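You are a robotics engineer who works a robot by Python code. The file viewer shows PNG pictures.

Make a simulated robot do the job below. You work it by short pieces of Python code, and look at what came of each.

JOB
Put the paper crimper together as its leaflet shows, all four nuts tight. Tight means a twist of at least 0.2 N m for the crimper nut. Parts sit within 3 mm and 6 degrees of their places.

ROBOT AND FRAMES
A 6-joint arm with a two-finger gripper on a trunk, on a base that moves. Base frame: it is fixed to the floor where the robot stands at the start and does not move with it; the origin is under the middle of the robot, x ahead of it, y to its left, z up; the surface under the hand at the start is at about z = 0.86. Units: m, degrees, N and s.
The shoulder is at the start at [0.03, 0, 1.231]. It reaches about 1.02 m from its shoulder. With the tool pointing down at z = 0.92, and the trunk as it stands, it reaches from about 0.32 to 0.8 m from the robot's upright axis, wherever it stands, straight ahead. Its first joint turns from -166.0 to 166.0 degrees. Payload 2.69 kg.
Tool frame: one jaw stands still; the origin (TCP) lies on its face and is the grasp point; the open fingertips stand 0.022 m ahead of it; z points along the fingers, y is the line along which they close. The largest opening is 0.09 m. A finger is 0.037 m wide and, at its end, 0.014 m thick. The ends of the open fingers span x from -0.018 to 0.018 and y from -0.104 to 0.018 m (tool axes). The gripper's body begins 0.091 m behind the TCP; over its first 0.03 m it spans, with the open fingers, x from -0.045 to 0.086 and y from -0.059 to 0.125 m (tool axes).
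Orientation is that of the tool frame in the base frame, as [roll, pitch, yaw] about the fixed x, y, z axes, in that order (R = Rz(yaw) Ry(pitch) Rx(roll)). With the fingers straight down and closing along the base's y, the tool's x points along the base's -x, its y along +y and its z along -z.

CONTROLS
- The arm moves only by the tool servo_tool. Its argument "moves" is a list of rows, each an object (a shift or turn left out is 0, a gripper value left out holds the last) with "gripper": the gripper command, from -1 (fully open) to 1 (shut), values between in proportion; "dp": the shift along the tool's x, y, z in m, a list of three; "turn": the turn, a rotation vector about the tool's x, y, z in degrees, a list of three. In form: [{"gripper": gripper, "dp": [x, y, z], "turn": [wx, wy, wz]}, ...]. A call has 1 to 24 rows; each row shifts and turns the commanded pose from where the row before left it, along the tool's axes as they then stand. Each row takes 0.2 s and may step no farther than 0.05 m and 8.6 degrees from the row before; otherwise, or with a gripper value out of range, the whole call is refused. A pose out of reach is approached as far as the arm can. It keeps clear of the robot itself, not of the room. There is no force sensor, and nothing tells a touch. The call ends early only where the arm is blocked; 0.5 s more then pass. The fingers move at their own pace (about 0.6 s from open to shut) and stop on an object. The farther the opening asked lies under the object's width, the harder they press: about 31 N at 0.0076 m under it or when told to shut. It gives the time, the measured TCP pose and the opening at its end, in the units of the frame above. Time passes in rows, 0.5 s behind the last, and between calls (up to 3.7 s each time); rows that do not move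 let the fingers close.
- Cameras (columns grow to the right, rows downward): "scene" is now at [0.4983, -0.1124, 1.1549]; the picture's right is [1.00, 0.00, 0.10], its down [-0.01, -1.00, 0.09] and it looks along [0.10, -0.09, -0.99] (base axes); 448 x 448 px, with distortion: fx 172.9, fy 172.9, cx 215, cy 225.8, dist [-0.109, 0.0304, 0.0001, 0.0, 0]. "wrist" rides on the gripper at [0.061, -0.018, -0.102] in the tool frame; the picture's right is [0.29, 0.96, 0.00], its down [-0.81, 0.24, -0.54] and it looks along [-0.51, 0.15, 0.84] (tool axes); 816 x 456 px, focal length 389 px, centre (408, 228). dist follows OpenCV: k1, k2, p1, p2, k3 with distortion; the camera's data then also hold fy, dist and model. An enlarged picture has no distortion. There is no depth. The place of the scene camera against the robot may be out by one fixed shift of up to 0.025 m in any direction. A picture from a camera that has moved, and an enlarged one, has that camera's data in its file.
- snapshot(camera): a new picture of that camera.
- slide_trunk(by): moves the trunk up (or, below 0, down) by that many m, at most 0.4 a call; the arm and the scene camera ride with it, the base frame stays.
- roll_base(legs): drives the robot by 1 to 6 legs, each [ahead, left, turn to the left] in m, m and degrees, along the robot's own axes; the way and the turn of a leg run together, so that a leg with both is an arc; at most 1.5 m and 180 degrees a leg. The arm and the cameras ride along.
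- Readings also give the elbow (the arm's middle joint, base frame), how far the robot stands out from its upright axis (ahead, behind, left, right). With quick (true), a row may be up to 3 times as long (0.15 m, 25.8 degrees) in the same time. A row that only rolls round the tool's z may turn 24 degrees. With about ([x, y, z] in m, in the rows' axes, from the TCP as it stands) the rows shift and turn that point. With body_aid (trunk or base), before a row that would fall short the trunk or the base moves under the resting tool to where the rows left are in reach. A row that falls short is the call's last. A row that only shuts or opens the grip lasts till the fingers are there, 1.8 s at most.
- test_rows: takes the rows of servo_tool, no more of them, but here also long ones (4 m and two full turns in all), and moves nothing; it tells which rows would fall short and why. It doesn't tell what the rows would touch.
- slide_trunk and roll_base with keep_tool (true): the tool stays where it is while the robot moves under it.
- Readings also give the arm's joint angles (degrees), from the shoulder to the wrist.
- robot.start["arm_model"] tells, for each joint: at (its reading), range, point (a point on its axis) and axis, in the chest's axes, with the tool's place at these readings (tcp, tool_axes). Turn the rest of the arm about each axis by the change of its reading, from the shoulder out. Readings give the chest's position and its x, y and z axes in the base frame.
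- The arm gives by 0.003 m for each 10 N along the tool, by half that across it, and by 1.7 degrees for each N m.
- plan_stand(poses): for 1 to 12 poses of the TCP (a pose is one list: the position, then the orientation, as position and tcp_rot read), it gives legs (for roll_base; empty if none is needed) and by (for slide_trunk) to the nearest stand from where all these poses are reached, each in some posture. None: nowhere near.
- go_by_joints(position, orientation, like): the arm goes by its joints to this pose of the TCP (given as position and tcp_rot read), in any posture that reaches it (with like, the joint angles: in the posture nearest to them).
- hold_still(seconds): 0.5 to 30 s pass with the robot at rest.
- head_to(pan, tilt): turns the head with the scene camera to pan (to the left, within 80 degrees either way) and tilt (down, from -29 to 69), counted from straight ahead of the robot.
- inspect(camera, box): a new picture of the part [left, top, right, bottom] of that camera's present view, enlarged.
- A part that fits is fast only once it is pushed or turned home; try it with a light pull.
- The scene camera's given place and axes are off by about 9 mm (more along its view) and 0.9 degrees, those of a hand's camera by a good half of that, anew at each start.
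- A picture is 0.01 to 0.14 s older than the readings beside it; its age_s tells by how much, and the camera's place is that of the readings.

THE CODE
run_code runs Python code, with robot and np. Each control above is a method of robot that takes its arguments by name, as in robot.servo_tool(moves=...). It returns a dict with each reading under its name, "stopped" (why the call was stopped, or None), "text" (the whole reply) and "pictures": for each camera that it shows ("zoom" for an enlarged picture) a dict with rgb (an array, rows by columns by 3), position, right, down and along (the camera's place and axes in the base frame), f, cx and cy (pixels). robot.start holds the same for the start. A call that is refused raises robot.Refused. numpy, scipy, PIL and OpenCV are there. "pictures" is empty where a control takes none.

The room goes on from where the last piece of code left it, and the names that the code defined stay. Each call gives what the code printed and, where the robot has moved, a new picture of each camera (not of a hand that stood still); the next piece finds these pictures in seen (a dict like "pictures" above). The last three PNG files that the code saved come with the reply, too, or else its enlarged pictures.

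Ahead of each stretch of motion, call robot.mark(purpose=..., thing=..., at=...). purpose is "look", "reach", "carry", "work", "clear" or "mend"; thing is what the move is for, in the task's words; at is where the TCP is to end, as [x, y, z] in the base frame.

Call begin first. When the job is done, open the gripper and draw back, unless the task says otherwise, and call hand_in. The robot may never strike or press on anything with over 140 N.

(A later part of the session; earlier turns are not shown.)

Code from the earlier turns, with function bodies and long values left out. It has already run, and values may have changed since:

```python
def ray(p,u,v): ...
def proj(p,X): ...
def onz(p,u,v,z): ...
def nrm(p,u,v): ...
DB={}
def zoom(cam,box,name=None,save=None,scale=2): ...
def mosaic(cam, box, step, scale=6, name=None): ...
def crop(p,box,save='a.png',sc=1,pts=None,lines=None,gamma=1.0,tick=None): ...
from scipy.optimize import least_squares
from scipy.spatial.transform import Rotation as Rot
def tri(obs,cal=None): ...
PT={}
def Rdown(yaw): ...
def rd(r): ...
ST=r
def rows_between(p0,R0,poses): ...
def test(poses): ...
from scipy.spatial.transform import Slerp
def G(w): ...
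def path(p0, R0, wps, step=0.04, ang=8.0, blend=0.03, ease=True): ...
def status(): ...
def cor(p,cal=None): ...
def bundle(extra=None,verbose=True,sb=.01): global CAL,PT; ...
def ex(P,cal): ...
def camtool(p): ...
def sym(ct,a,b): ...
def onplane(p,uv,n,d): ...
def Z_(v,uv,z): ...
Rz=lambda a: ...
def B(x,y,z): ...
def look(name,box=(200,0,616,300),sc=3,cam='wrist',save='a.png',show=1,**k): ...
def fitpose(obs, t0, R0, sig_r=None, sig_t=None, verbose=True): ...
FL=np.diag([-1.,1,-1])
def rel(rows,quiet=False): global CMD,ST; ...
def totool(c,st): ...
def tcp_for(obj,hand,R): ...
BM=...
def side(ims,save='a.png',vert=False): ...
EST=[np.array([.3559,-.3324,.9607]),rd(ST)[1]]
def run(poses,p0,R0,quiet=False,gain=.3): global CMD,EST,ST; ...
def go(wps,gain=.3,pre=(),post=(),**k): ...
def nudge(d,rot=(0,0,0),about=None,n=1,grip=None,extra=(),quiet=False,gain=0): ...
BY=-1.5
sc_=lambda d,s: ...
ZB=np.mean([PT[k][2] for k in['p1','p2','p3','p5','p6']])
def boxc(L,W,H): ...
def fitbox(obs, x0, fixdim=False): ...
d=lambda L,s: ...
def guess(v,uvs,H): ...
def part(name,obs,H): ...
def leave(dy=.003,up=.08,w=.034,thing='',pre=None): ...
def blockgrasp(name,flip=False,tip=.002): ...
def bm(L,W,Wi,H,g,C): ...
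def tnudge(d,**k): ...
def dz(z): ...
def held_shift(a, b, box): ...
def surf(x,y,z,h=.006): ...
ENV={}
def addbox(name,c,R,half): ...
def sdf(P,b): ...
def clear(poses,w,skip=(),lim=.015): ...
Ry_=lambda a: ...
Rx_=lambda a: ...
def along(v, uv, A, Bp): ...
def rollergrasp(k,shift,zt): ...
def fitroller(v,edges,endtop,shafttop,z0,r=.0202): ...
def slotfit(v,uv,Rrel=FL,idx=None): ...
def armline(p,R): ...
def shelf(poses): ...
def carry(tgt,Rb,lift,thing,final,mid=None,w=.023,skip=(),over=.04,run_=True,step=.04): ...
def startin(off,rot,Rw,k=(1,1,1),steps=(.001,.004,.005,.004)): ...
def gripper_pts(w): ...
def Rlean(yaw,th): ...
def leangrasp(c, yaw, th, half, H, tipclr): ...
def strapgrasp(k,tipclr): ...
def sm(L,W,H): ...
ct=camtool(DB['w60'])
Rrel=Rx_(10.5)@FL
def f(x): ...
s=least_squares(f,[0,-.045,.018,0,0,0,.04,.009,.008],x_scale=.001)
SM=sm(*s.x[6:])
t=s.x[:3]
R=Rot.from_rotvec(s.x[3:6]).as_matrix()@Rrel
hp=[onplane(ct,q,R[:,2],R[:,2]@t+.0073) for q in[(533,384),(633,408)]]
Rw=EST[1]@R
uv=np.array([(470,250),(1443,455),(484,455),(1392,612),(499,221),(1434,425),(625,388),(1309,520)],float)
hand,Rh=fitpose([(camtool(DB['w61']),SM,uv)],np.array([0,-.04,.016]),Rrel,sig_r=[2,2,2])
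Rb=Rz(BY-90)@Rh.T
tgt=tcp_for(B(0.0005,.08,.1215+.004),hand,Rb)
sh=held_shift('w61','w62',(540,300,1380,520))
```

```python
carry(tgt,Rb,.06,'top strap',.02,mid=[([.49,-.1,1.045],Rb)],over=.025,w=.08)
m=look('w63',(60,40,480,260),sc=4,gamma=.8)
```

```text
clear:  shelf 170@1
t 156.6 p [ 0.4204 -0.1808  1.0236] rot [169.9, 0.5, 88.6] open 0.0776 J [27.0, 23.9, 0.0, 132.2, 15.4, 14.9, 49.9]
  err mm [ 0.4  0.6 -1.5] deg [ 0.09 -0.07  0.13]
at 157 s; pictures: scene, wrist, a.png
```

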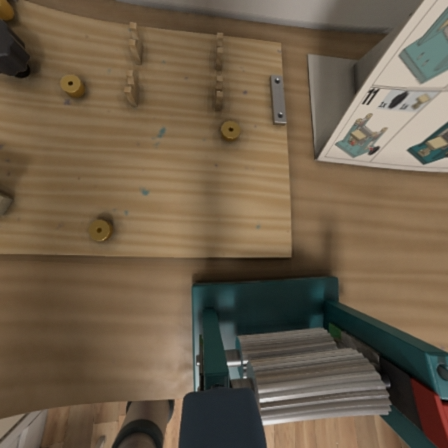

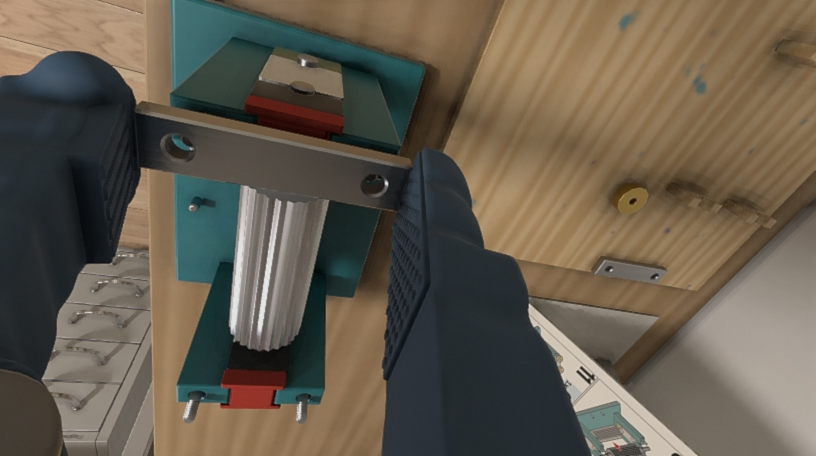

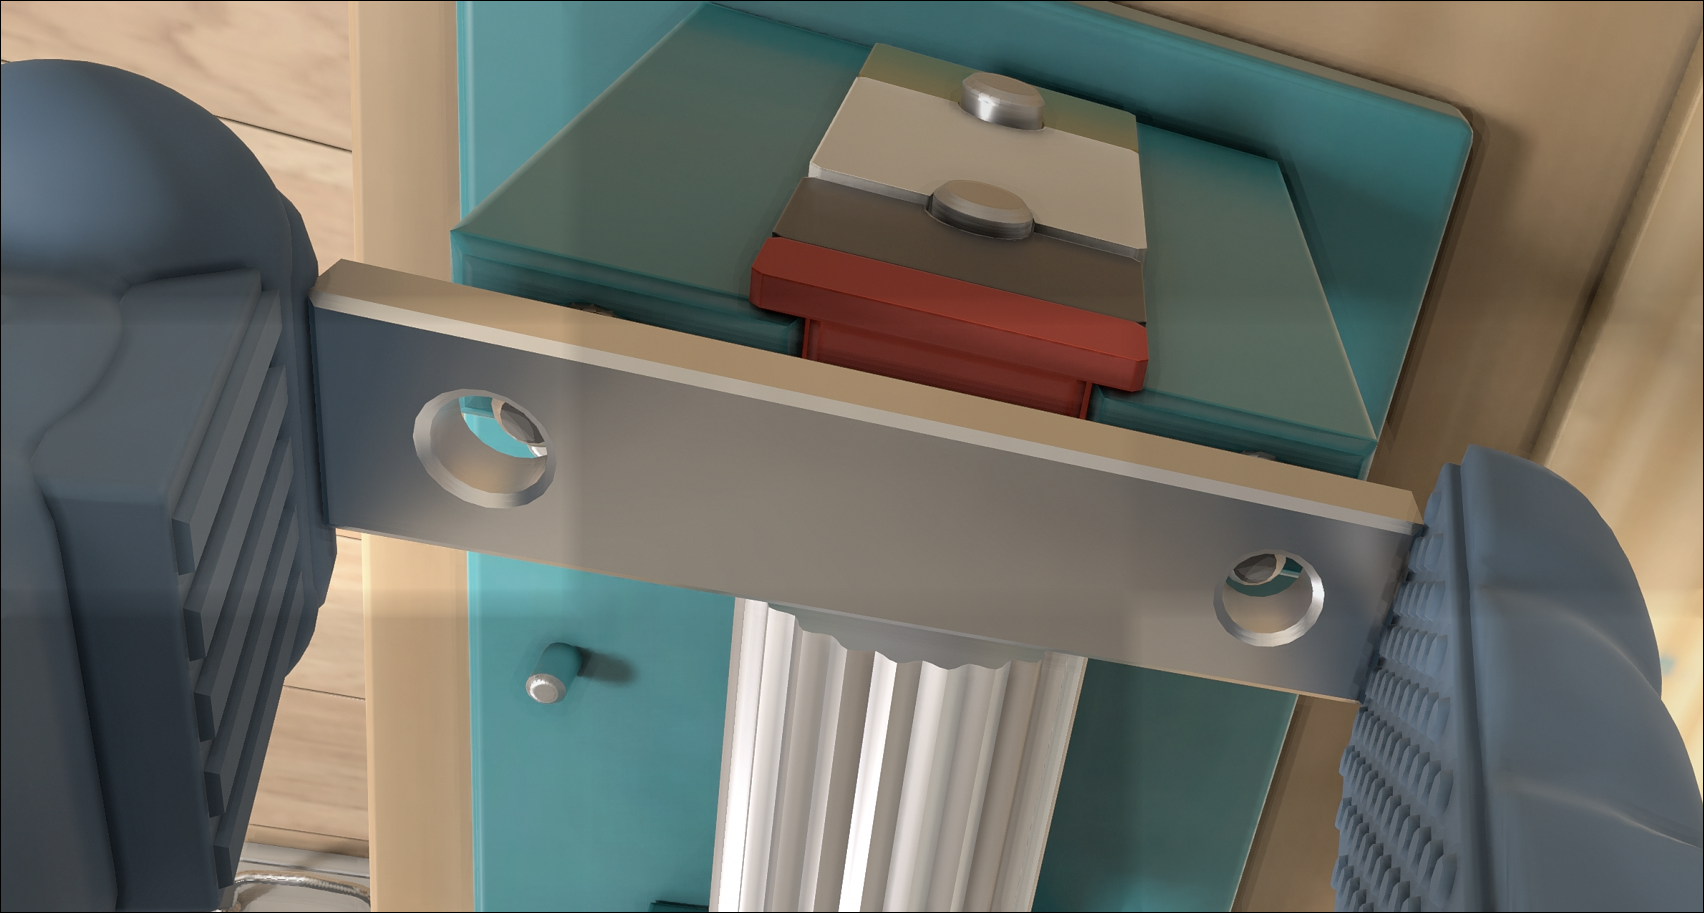

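```python
ct=camtool(DB['w63']);c1=camtool(seen['wrist'])
uv=np.array([(311,292),(1424,524),(328,525),(1365,702),(341,259),(1412,491),(485,448),(1269,598)],float)
hand,Rh=fitpose([(ct,SM,uv)],hand,Rh,sig_r=[1,1,1])
Rrel=EST[1].T@Rz(BY)
tb,Rb_=fitpose([(ct,[BM['LN'],BM['LF'],BM['pR']],[(526,418),(1256,568),(543,689)]),(c1,[BM['RN'],BM['RF']],[(187.5,419),(301,419.5)])],hand-Rrel@[0,.08,.125],Rrel,sig_r=[.25,.25,2])
for k,s_ in(('LN',-1),('LF',1)):
    print(k,np.round(Rb_.T@(tb+Rb_@BM[k]-hand-Rh@[0,s_*.029,0])*1e3,2))
print('tilt',np.degrees(Rot.from_matrix(Rb_@(Rh@Rz(90)).T).as_rotvec())@Rb_)
```

```text
fit t [  0.71 -39.59  16.77] rot [-0.29  0.55 -0.17] res [-4. -1.  0.  0. -1. -1. -1.  1.  3.  1.  0. -1.  2.  1.  1. -1. -0.  1. -0.]
fit t [-80.07 -60.79 138.76] rot [-0.27 -0.05  0.16] res [ 1.  1. -1. -1. -0. -2.  0.  3.  0.  3. -2. -0.  0.]
LN [ 0.08 -1.72 -1.52]
LF [ 0.08 -2.2  -1.56]
tilt [-0.5606  0.0296 -0.4756]
at 157 s; pictures: none, as the robot has not moved
```

```python
cb=EST[0]+EST[1]@hand
nudge(Rz(BY)@[.0001,-.00196,.0003],(-.3,0,-.45),about=cb,extra=[dz(-.001),dz(-.003),dz(-.004)])
m=look('w64',(60,40,480,260),sc=4,show=.6,gamma=.8)
```

```text
t 157.9 p [ 0.4199 -0.1831  1.0167] rot [170.0, 1.0, 88.0] open 0.0776 J [27.2, 25.0, 0.0, 132.3, 15.0, 13.5, 50.5]
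  err mm [-0.2  0.3 -0.2] deg [-0.13  0.07 -0.06]
at 158 s; pictures: scene, wrist, a.png
```

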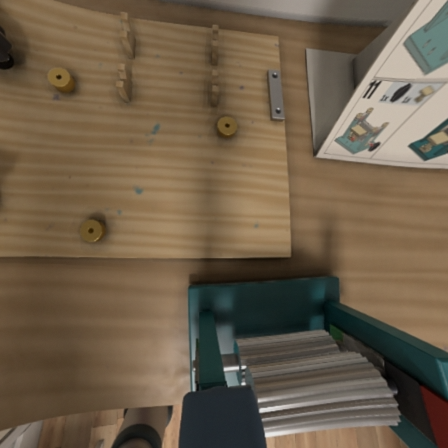

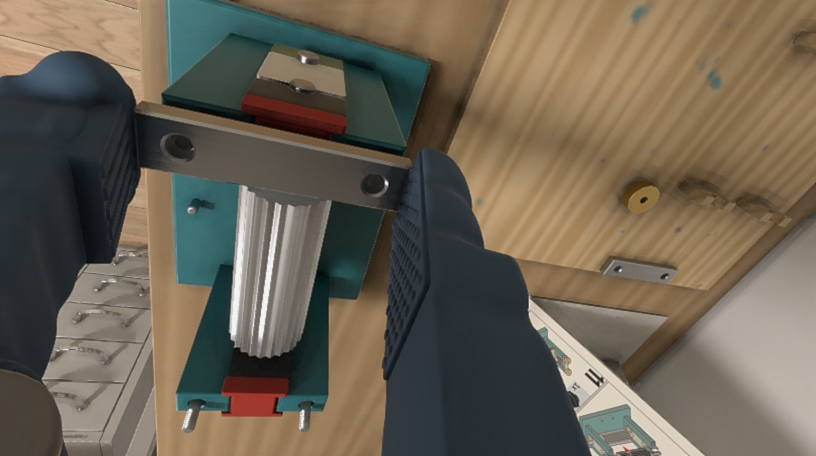

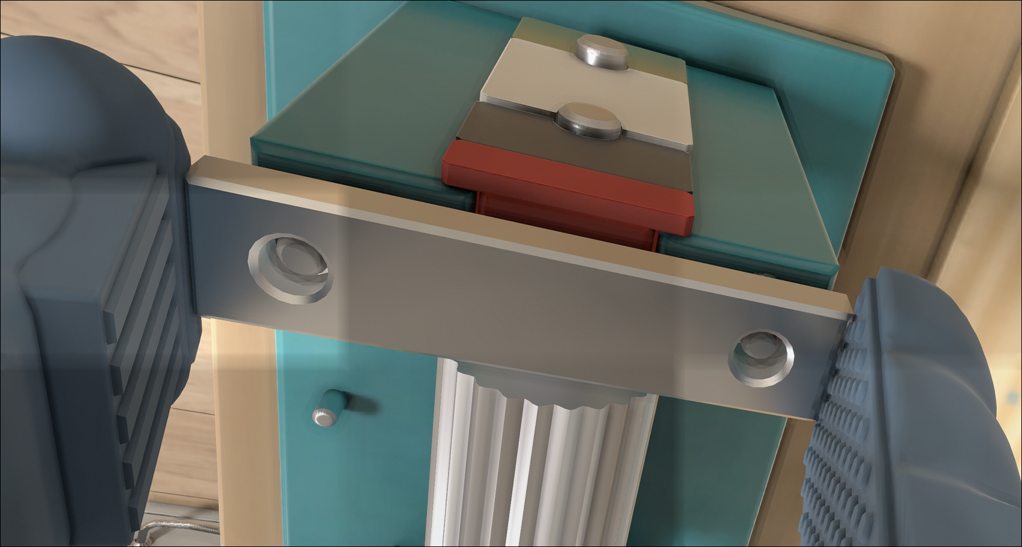

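```python
nudge([0,0,-.007],extra=[dz(-.0043)])
m=look('w65',(60,40,480,260),sc=4,show=.8,gamma=.8)
```

```text
t 158.5 p [ 0.4203 -0.1841  1.0068] rot [169.9, 1.0, 88.0] open 0.0776 J [27.1, 26.5, 0.0, 132.3, 16.8, 12.1, 48.7]
  err mm [ 0.2 -0.7  1.2] deg [-0.14 -0.03 -0.06]
at 159 s; pictures: scene, wrist, a.png
```

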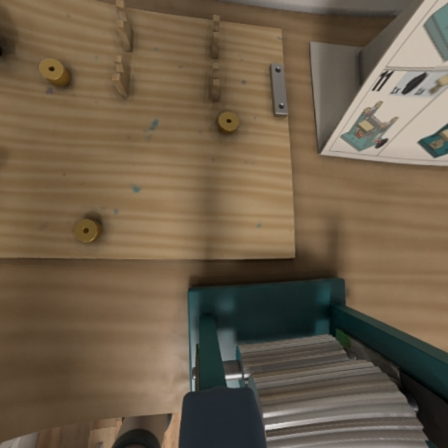

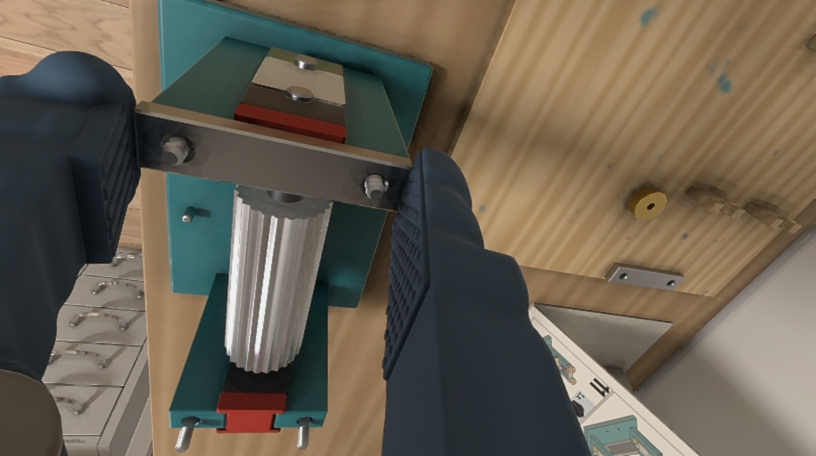

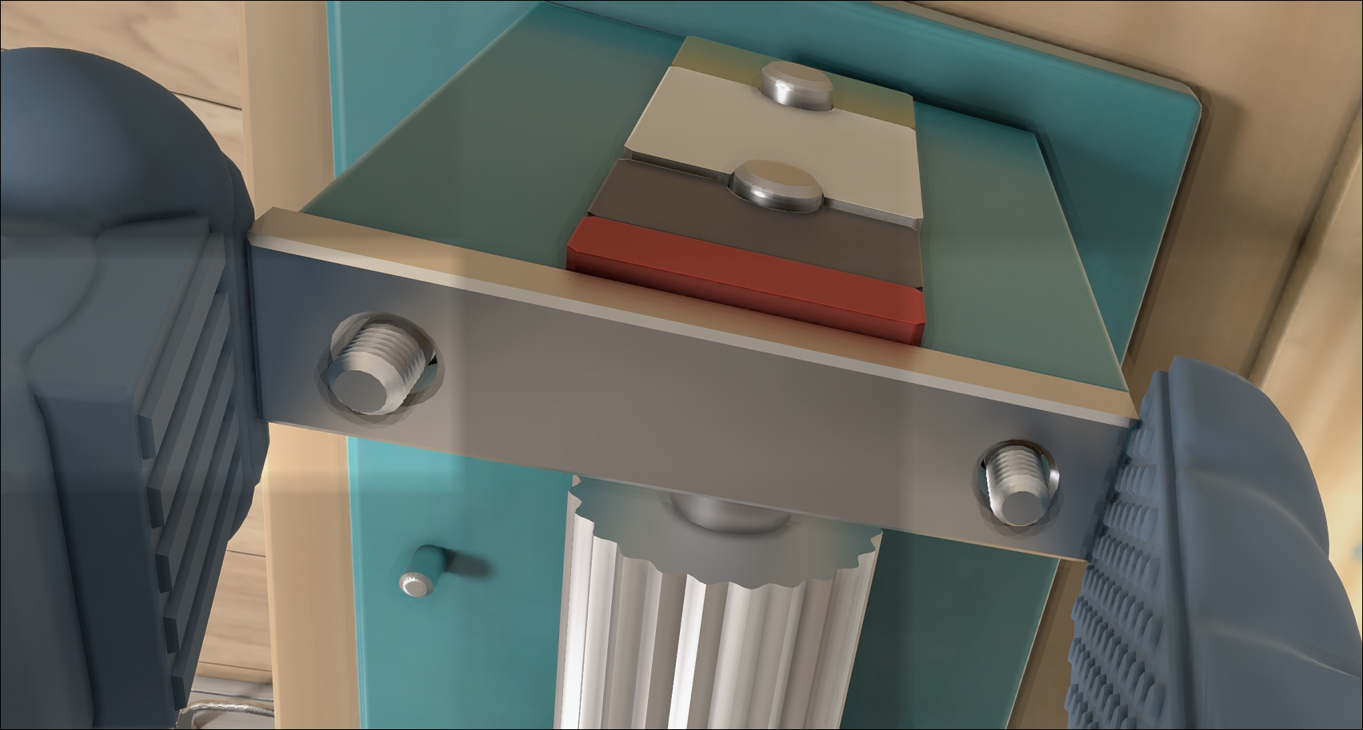

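```python
import inspect as _i
m=look('w66',box=(0,0,816,456),sc=2,save='a.png',show=1)
s=robot.snapshot(camera='scene')['pictures']['scene']
from PIL import Image
Image.fromarray(s['rgb']).resize((896,896),Image.BICUBIC).save('b.png')
print(SM)
```

```text
[[-0.0089 -0.0399  0.0071]
 [-0.0089  0.0399  0.0071]
 [ 0.0089 -0.0399  0.0071]
 [ 0.0089  0.0399  0.0071]
 [-0.0089 -0.0399  0.0007]
 [-0.0089  0.0399  0.0007]
 [ 0.     -0.029   0.0078]
 [ 0.      0.029   0.0078]]
at 159 s; pictures: a.png, b.png
```

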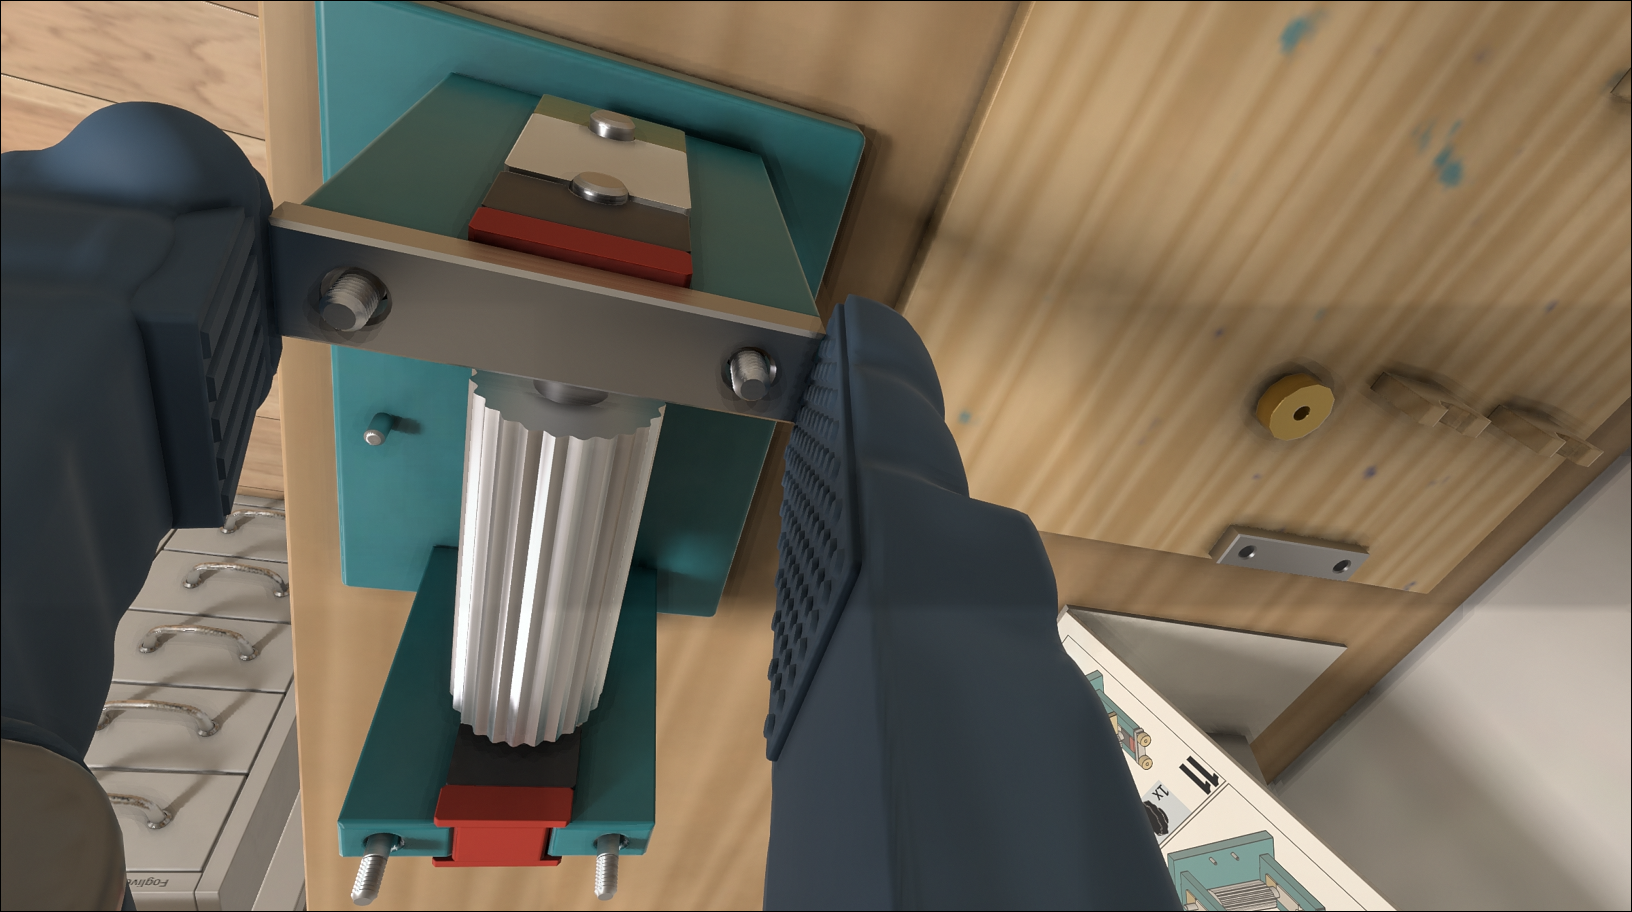

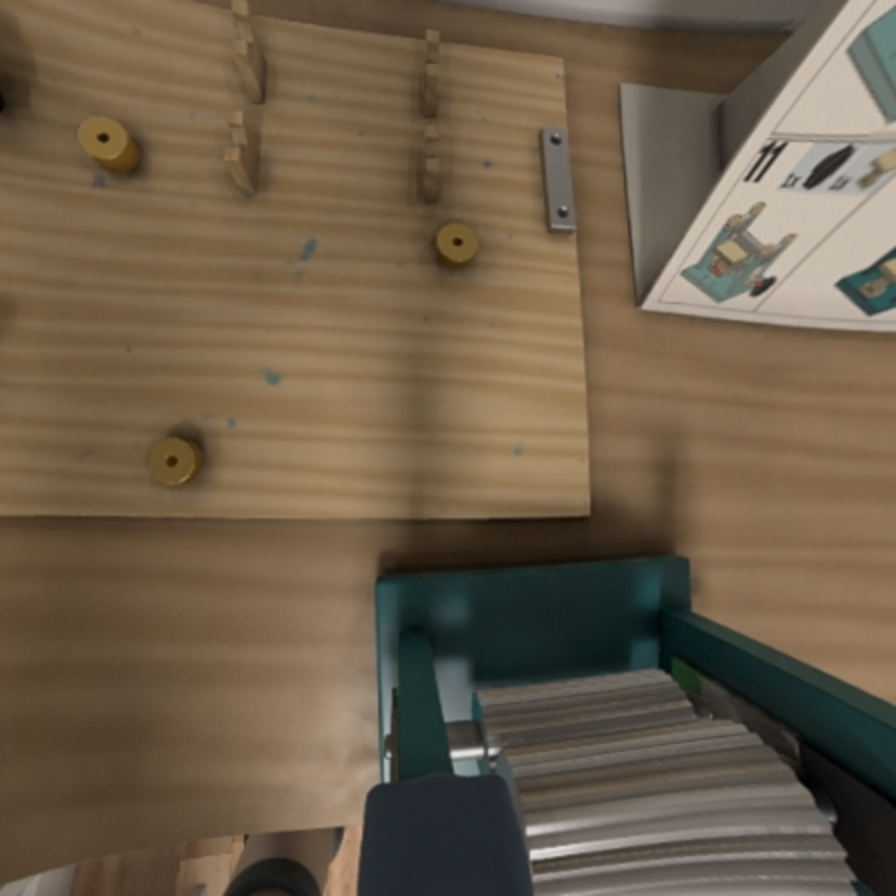

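```python
g,Rg,hy=strapgrasp('sB',.004)
print(g,Rot.from_matrix(Rg).as_euler('xyz',degrees=True),hy)
p,R=EST
ty=R[:,1]*[1,1,0];ty/=np.linalg.norm(ty)
pre=[(p,R,G(.09)),(p+ty*.002+[0,0,.006],R)]
app=g+hy*.004+[0,0,.010]
wps=[(p+ty*.002+[0,0,.04],R),(np.array([.58,-.255,1.0]),Rg),(app+[-.02,0,.04],Rg),(app,Rg)]
ps=pre+path(pre[-1][0],R,wps,blend=.03,step=.04)
print(clear(ps,.09,skip=('bench',),lim=.03),shelf(ps))
print(test(ps))
print(ENV['leaflet'],ENV['sB'])
```

```text
[ 0.7454 -0.296   0.8963] [169.5      0.      87.9317] [ 0.9993 -0.0361  0.    ]
leaflet-wrist 2.5@13; frameL-fixed 3.9@0; rodLF-fixed 6.2@0; wall-body 7.9@13; sB-fixed 9.1@13; sB-moving 13.1@13; leaflet-body 13.5@12; frameL-moving 13.9@0; board-fixed 14.0@13; rodLN-moving 15.8@1; board-moving 18.5@13; rodLF-moving 19.1@5; redL-fixed 23.8@0; roll2-fixed 26.8@0; blackL-fixed 27.7@0 shelf 102@11
every row is in reach
(array([ 0.6819, -0.5685,  0.9941]), array([[ 0.5059, -0.0685,  0.8599],
       [-0.0342, -0.9976, -0.0594],
       [ 0.8619,  0.0006, -0.507 ]]), array([0.1507, 0.2131, 0.003 ])) (array([ 0.7087, -0.2947,  0.8746]), array([[ 0.9993,  0.0361,  0.    ],
       [-0.0361,  0.9993, -0.    ],
       [-0.    ,  0.    ,  1.    ]]), array([0.04 , 0.008, 0.004]))
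at 159 s; pictures: scene, wrist
```

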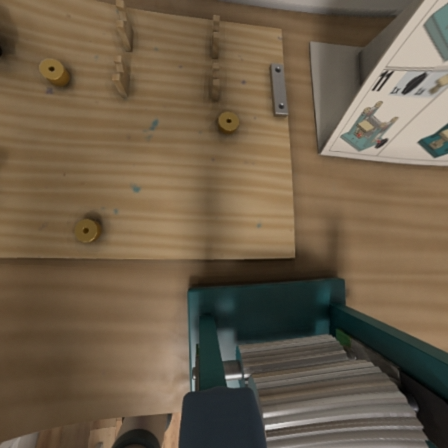

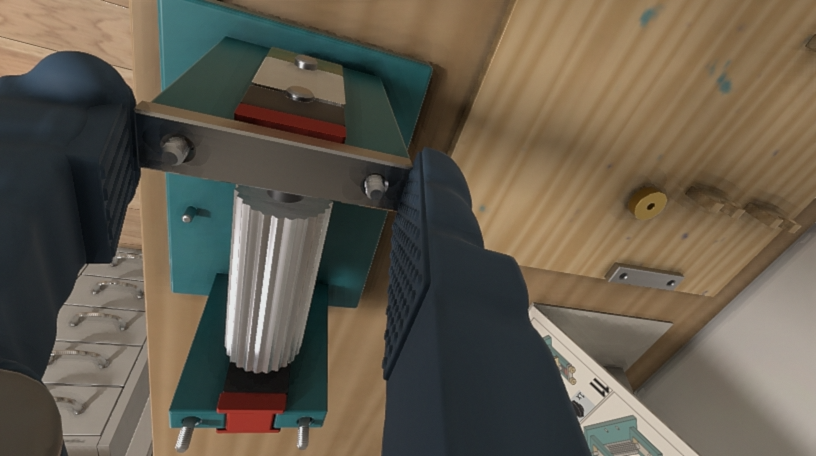

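```python
def strapgrasp2(k,tipclr,th,tl):
    c=(PT[k+'f']+PT[k+'n'])/2;u=PT[k+'f']-PT[k+'n'];a=np.degrees(np.arctan2(u[1],u[0]))-90
    g,R=leangrasp(c,a,th,.04,.008,tipclr);hy=Rz(a)[:,1]
    dR=Rot.from_rotvec(-hy*np.radians(tl)).as_matrix();c=np.array([c[0],c[1],ZB+.004])
    return c+dR@(g-c),dR@R,hy
for th,tl,tc in [(10.5,0,.004),(12,4,.004),(13,4,.0045),(13,5,.005),(14,5,.0055)]:
    g,Rg,hy=strapgrasp2('sB',tc,th,tl)
    print(th,tl,tc,g,Rg[:,2])
    print('   open ',clear([(g+hy*.003,Rg)],.09,skip=('bench',),lim=.03))
    print('   shut ',clear([(g,Rg)],.079,skip=('bench',),lim=.01))
print(ENV['wall'])
print([ (k,np.round(rd(DB[k]['st'])[0],3),np.round(DB[k]['st']['tcp_rot'])) for k in DB if 'st' in DB[k] and rd(DB[k]['st'])[0][0]>.68])
```

```text
10.5 0 0.004 [ 0.7454 -0.296   0.8963] [ 0.1821 -0.0066 -0.9833]
   open  leaflet-wrist 2.4@0; sB-fixed 3.0@0; board-fixed 4.0@0; sB-moving 8.3@0; board-moving 8.5@0; wall-body 8.9@0; leaflet-body 13.3@0
   shut  sB-moving -0.3@0; sB-fixed 0.4@0; leaflet-wrist 2.4@0; board-fixed 4.0@0; board-moving 5.6@0
12 4 0.004 [ 0.745  -0.2945  0.8961] [ 0.2053 -0.0757 -0.9758]
   open  board-fixed 2.7@0; sB-fixed 2.8@0; board-moving 4.7@0; sB-moving 7.5@0; wall-body 12.5@0; leaflet-wrist 12.8@0; leaflet-body 20.4@0
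   shut  sB-moving -0.8@0; sB-fixed 0.4@0; board-moving 2.1@0; board-fixed 2.7@0
13 4 0.0045 [ 0.7446 -0.2945  0.8965] [ 0.2224 -0.076  -0.972 ]
   open  sB-fixed 2.8@0; board-fixed 3.2@0; board-moving 3.5@0; sB-moving 7.3@0; leaflet-wrist 12.7@0; wall-body 15.0@0; leaflet-body 20.4@0
   shut  sB-moving -0.8@0; sB-fixed 0.3@0; board-moving 1.1@0; board-fixed 3.2@0
13 5 0.005 [ 0.7445 -0.294   0.897 ] [ 0.2217 -0.093  -0.9707]
   open  sB-fixed 2.9@0; board-fixed 3.4@0; board-moving 3.7@0; sB-moving 7.6@0; wall-body 15.1@0; leaflet-wrist 15.5@0; leaflet-body 22.4@0
   shut  sB-moving -0.6@0; sB-fixed 0.2@0; board-moving 1.3@0; board-fixed 3.4@0
14 5 0.0055 [ 0.7441 -0.294   0.8973] [ 0.2387 -0.0932 -0.9666]
   open  board-moving 2.5@0; sB-fixed 3.0@0; board-fixed 3.9@0; sB-moving 7.4@0; leaflet-wrist 15.7@0; wall-body 17.6@0; leaflet-body 22.4@0
   shut  sB-moving -0.6@0; sB-fixed 0.1@0; board-moving 0.3@0; board-fixed 3.9@0
(array([ 0.98 , -0.005,  1.3  ]), array([[ 0.9986,  0.0523,  0.    ],
       [-0.0523,  0.9986, -0.    ],
       [-0.    ,  0.    ,  1.    ]]), array([0.1, 1. , 0.5]))
[('w18', array([ 0.771, -0.28 ,  0.898]), array([180., -11., -78.])), ('s18', array([ 0.771, -0.28 ,  0.898]), array([180., -11., -78.])), ('w18f', array([ 0.771, -0.28 ,  0.898]), array([180., -11., -78.])), ('w19', array([ 0.773, -0.278,  0.898]), array([180., -11., -78.])), ('w22', array([ 0.684, -0.136,  0.898]), array([180.,  -0., -94.])), ('s22', array([ 0.684, -0.136,  0.898]), array([180.,  -0., -94.])), ('w22f', array([ 0.684, -0.136,  0.898]), array([180.,  -0., -94.])), ('w23', array([ 0.688, -0.138,  0.894]), array([180.,  -0., -93.])), ('w31', array([ 0.784, -0.009,  0.915]), array([-180.,    0., -147.])), ('s31', array([ 0.784, -0.009,  0.915]), array([-180.,    0., -147.])),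 ('w31f', array([ 0.784, -0.009,  0.915]), array([-180.,    0., -147.])), ('w32', array([ 0.784, -0.011,  0.914]), array([-180.,    0., -147.])), ('w36', array([ 0.755, -0.145,  0.896]), array([-180.,    0.,  -94.])), ('w37', array([ 0.759, -0.146,  0.896]), array([-180.,    0.,  -93.]))]
at 159 s; pictures: none, as the robot has not moved
```

```python
g,Rg,hy=strapgrasp2('sB',.0045,12.3,4)
addbox('strapL',B(0,.08,.109),Rz(BY),(.04,.009,.004))
p,R=EST
ty=R[:,1]*[1,1,0];ty/=np.linalg.norm(ty)
e=p+ty*.002+[0,0,.035]
pre=[(p,R,G(.09)),(p+ty*.002+[0,0,.008],R),(e,R)]
app=g+hy*.0035+[0,0,.008]
wps=[(np.array([.50,-.225,1.035]),R),(np.array([.66,-.28,.975]),Rg),(app+[-.006,0.002,.025],Rg),(app,Rg)]
ps=pre+path(e,R,wps,blend=.03,step=.04)
print(clear(ps,.09,skip=('bench',),lim=.02),shelf(ps))
robot.mark(purpose='clear',thing='left strap',at=e.tolist())
ok=run(pre,p,R,gain=0)
if ok:
    robot.mark(purpose='reach',thing='second strap',at=g.tolist())
    go(wps,blend=.03,step=.04)
    m=look('w67',box=(0,0,616,340),sc=2.5,save='a.png',show=1)
```

```text
strapL-fixed -0.2@0; frameL-fixed 3.9@0; rodLF-fixed 6.2@0; sB-fixed 7.1@13; sB-moving 9.8@13; strapL-moving 10.8@0; board-fixed 11.2@13; board-moving 12.7@13; wall-body 12.8@13; leaflet-wrist 13.2@13; frameL-moving 13.9@0; rodLN-moving 15.9@0 shelf 107@11
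t 159.8 p [ 0.4212 -0.1814  1.0409] rot [169.9, 1.0, 87.9] open 0.0897 J [27.0, 21.8, 0.0, 131.6, 11.7, 17.3, 54.1]
  err mm [-0.9  2.   0.3] deg [-0.14 -0.03 -0.16]
t 162.5 p [ 0.7464 -0.2947  0.9044] rot [167.9, 3.9, 87.9] open 0.0897 J [22.5, 70.1, 0.0, 56.8, 0.8, 40.2, 68.7]
  err mm [-1.9 -0.1 -0.2] deg [ 0.11  0.2  -0.05]
at 162 s; pictures: scene, wrist, a.png
```

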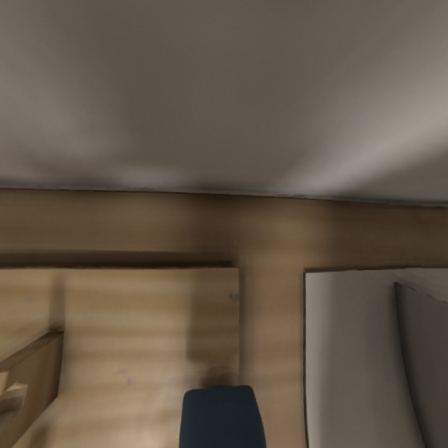

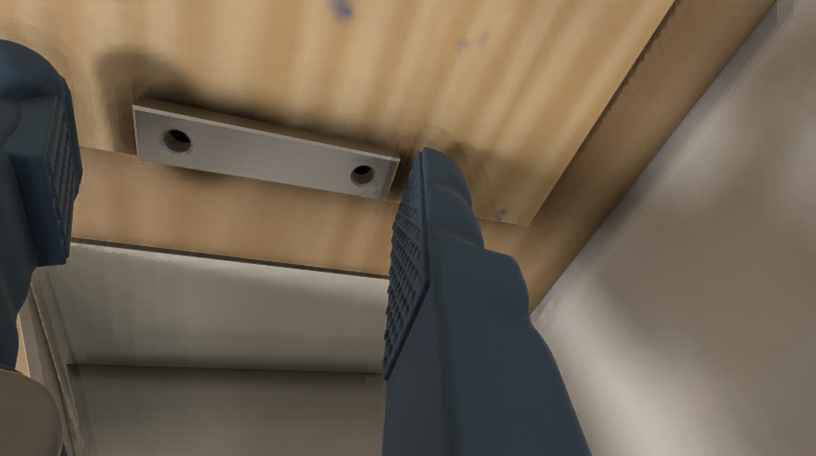

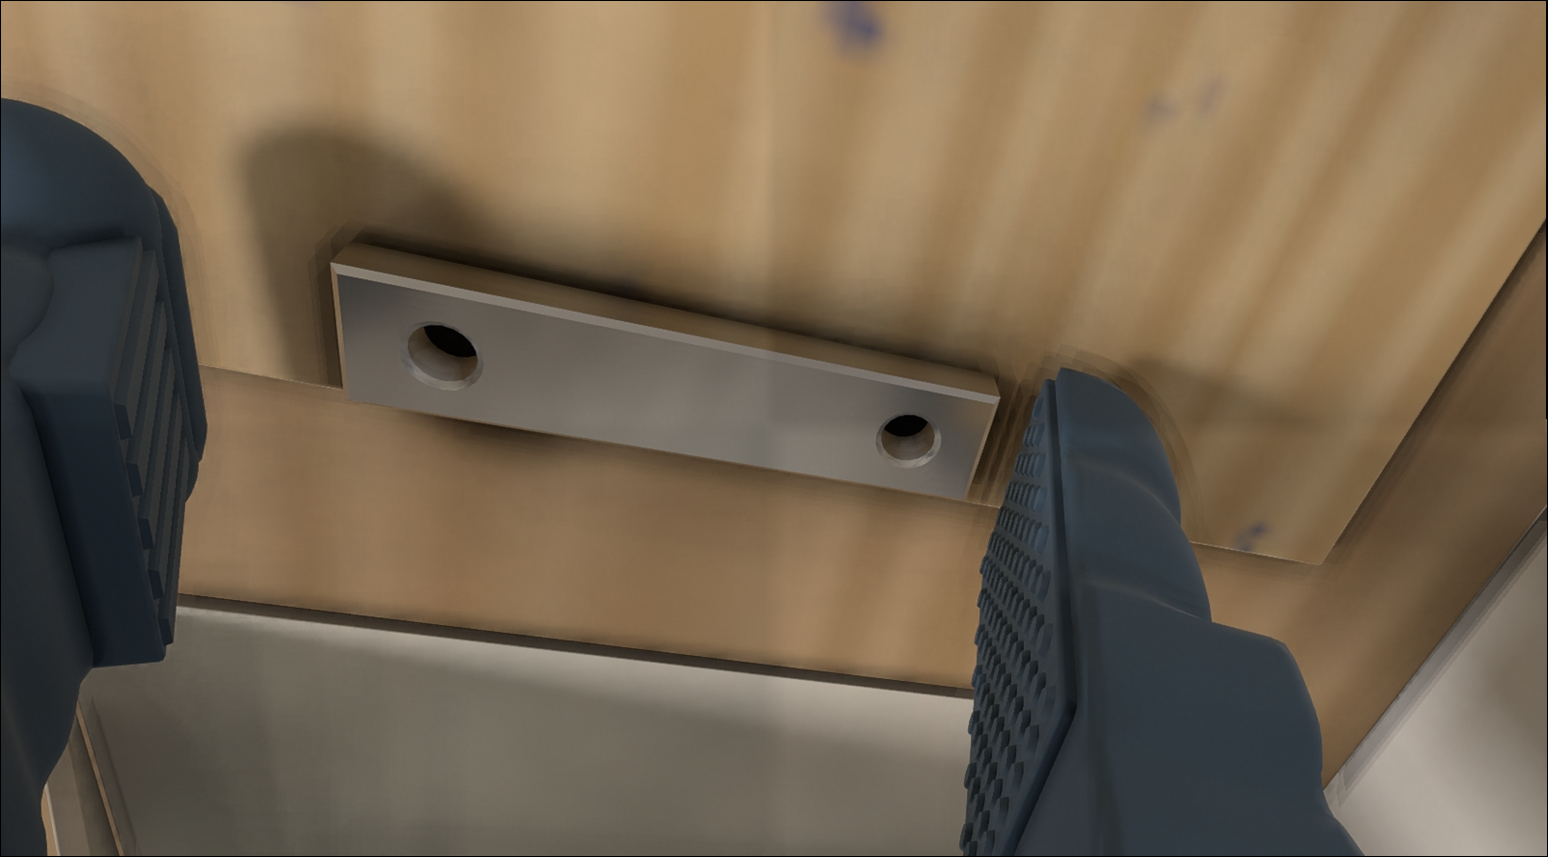

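```python
uv=[(331,264),(999,397),(345,397),(967,499),(356,241),(993,376),(444,355),(908,440)]
R0=Rg.T@Rz(np.degrees(np.arctan2(hy[1],hy[0]))-90)
ts,Rs=fitpose([(camtool(DB['w67']),SM,uv)],np.array([0,-.04,.025]),R0,sig_r=[1,1,3])
p,R=EST
cw=p+R@ts;Rw=R@Rs
print('world',cw,Rot.from_matrix(Rw).as_euler('xyz',degrees=True))
cw2=rd(ST)[0]+rd(ST)[1]@ts;print(cw2)
c0=(PT['sBf']+PT['sBn'])/2;c0=np.array([c0[0],c0[1],ZB]);want=Rg.T@(c0-g);print('want in hand',want*1e3,'now',ts*1e3,'move world',R@(ts-want)*1e3)
```

```text
fit t [ -0.76 -43.81  24.49] rot [-0.38  0.28  0.05] res [ 2. -2.  1.  0.  2.  2. -2.  1. -3. -0. -0. -1. -1.  0.  1. -0. -1.  0.  0.]
world [ 0.71   -0.2963  0.8714] [  0.3201   0.3105 -92.0411]
[ 0.7086 -0.2963  0.8714]
want in hand [  0.279  -40.784   17.7673] now [ -0.7555 -43.8061  24.4938] move world [-1.5819 -1.4751 -7.1253]
at 162 s; pictures: none, as the robot has not moved
```

```python
d=R@(ts-want)
nudge(np.array([0,d[1],d[2]*.6]),extra=[(np.array([d[0],0,d[2]*.4]),),(np.zeros(3),1)])
m=look('w68',box=(0,0,616,340),sc=2.5,save='a.png',show=1)
```

```text
t 164.3 p [ 0.7454 -0.2962  0.8981] rot [168.2, 3.9, 87.9] open 0.0773 J [22.6, 70.9, 0.0, 56.0, 0.8, 40.5, 68.4]
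  err mm [-0.8 -0.1  0.7] deg [ 0.09  0.44 -0.05]
at 164 s; pictures: scene, wrist, a.png
```

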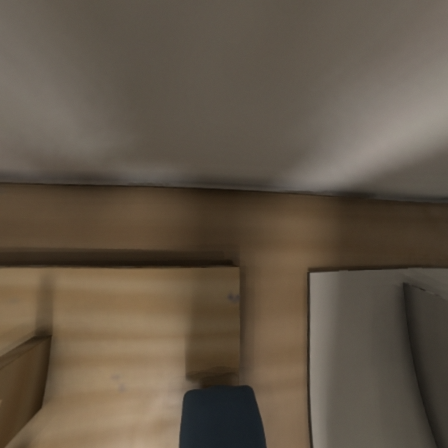

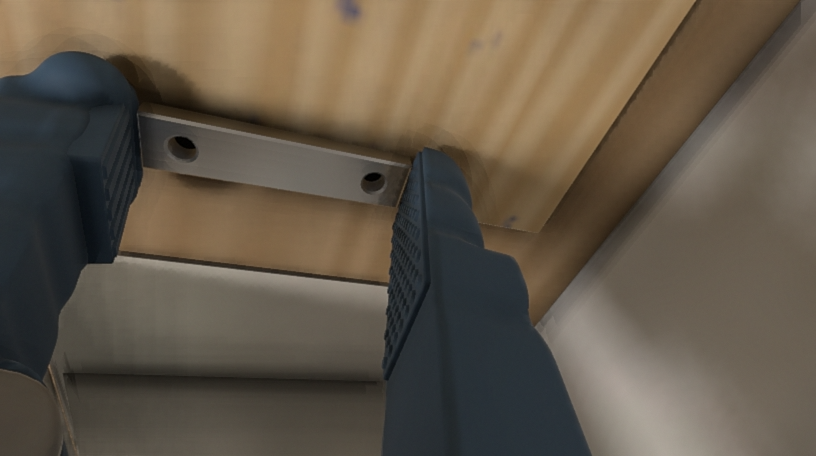

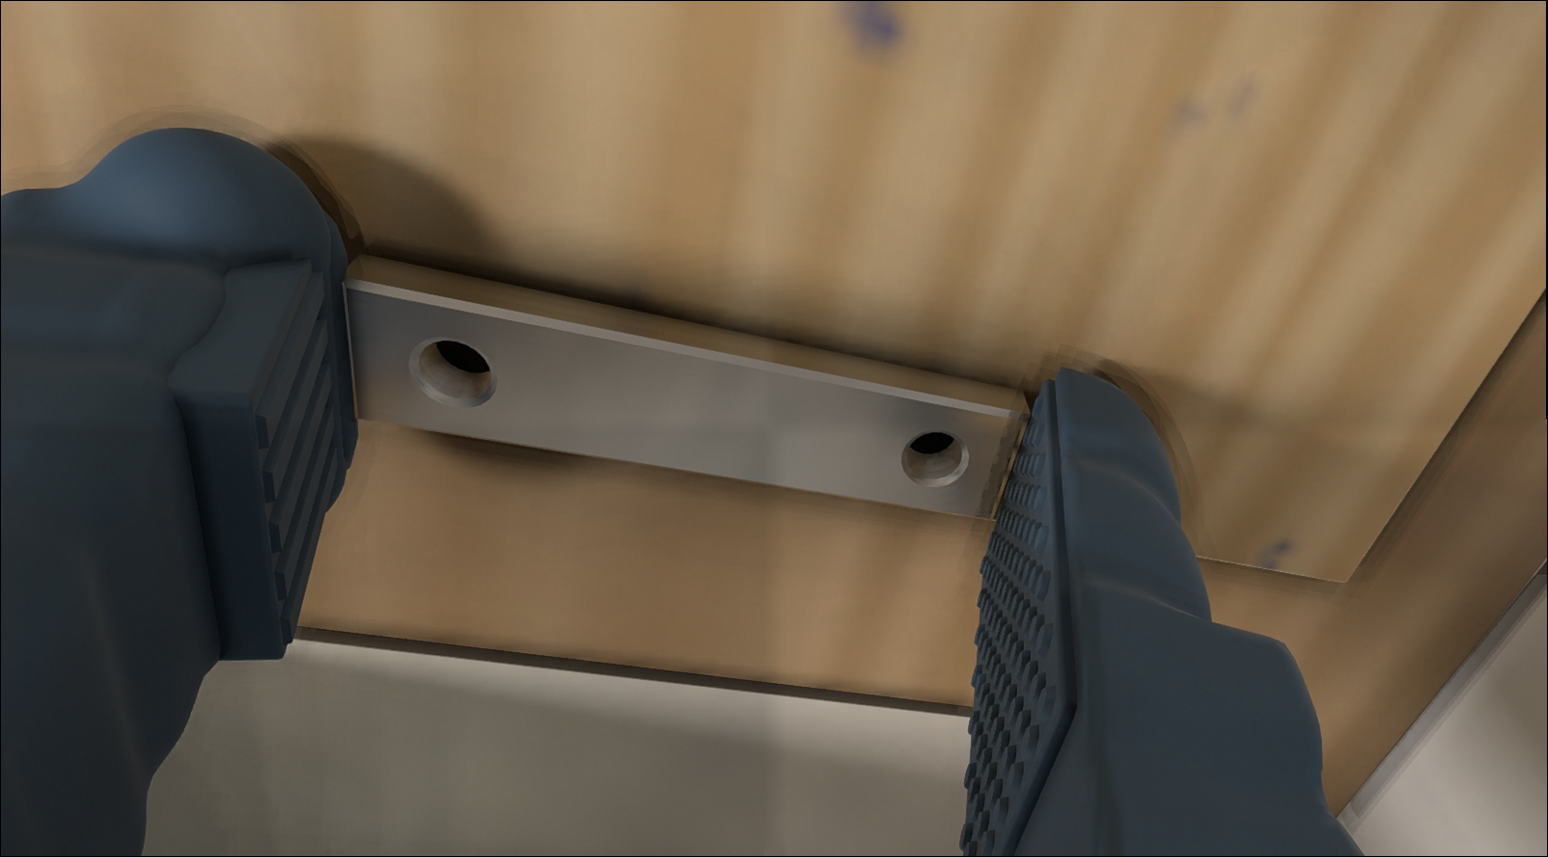

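```python
uv=[(345,282),(1027,415),(357,418),(993,520),(369,255),(1021,392),(453,372),(935,458)]
hand,Rh=fitpose([(camtool(DB['w68']),SM,uv)],ts,Rs,sig_r=[.5,.5,3])
print(Rot.from_matrix(EST[1]@Rh).as_euler('xyz',degrees=True))
ENV.pop('sB',None)
Rb=Rz(BY-90)@Rh.T
tgt=tcp_for(B(0.0005,-.08,.1215+.004),hand,Rb)
print(tgt,Rot.from_matrix(Rb).as_euler('xyz',degrees=True))
p,R=EST
wps=[(p+[-.005,.002,.03],R),(np.array([.64,-.285,.985]),R),(np.array([.50,-.31,1.055]),Rb),(tgt+[0,0,.025],Rb),(tgt,Rb)]
ps=path(p,R,wps,blend=.03,step=.04)
print(clear(ps,.079,skip=('bench','board'),lim=.03),shelf(ps))
# strap's own clearance
for q in ps:
    c=q[0]+q[1]@hand;print(np.round(c,3),end=' ')
print(test(ps))
```

```text
fit t [ -0.07 -39.83  19.56] rot [-0.39 -0.14 -0.13] res [-0. -3.  2. -0.  1.  0. -2. -0. -4.  1. -0. -0.  4.  1. -0.  1. -1. -0. -0.]
[  0.7032   0.1451 -91.9128]
[ 0.4149 -0.3391  1.0286] [168.4646   4.1168  88.3856]
rodRN-moving 12.7@11; rodRF-fixed 13.2@11; leaflet-wrist 14.1@0; wall-body 18.2@0; leaflet-body 20.8@0; frameR-fixed 25.4@11; frameR-moving 25.5@11 shelf 108@1
[ 0.708 -0.296  0.889] [ 0.683 -0.293  0.913] [ 0.65  -0.29   0.932] [ 0.617 -0.287  0.951] [ 0.583 -0.29   0.969] [ 0.549 -0.296  0.986] [ 0.515 -0.302  1.003] [ 0.482 -0.308  1.019] [ 0.446 -0.317  1.027] [ 0.41  -0.33   1.027] [ 0.381 -0.34   1.02 ] [ 0.38  -0.34   1.002] every row is in reach
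at 164 s; pictures: scene, wrist
```

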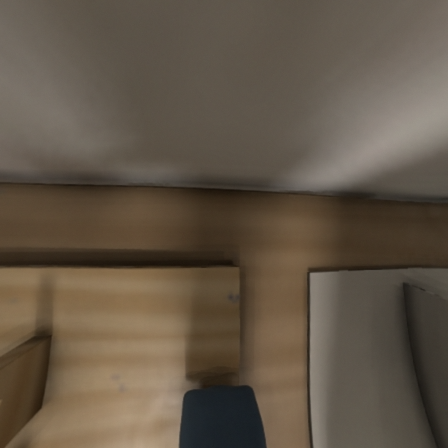

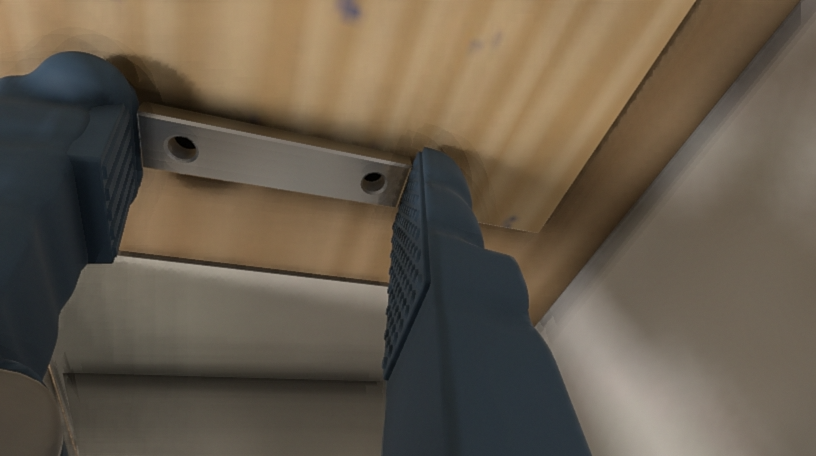

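```python
Rflat=rd(ST)[1].T@Rz(-91.91)
Rh=Slerp([0,1],Rot.from_matrix([Rh,Rflat]))(.5).as_matrix()
Rb=Rz(BY-90)@Rh.T
tgt=tcp_for(B(0.0005,-.08,.1215+.004),hand,Rb)
wps=[(p+[-.005,.002,.03],R),(np.array([.64,-.285,.985]),R),(np.array([.50,-.31,1.055]),Rb),(tgt+[0,0,.025],Rb),(tgt,Rb)]
robot.mark(purpose='carry',thing='second strap',at=(tgt-[0,0,.0205]).tolist())
go(wps,blend=.03,step=.04)
m=look('w69',box=(60,0,476,300),sc=3.5,save='a.png',show=1)
```

```text
t 167.3 p [ 0.415  -0.3406  1.0279] rot [168.3, 4.1, 88.0] open 0.0773 J [43.7, 30.0, 0.0, 119.2, 14.3, 19.9, 34.9]
  err mm [ 0.2 -1.5 -0.7] deg [-0.09 -0.03 -0.35]
at 167 s; pictures: scene, wrist, a.png
```

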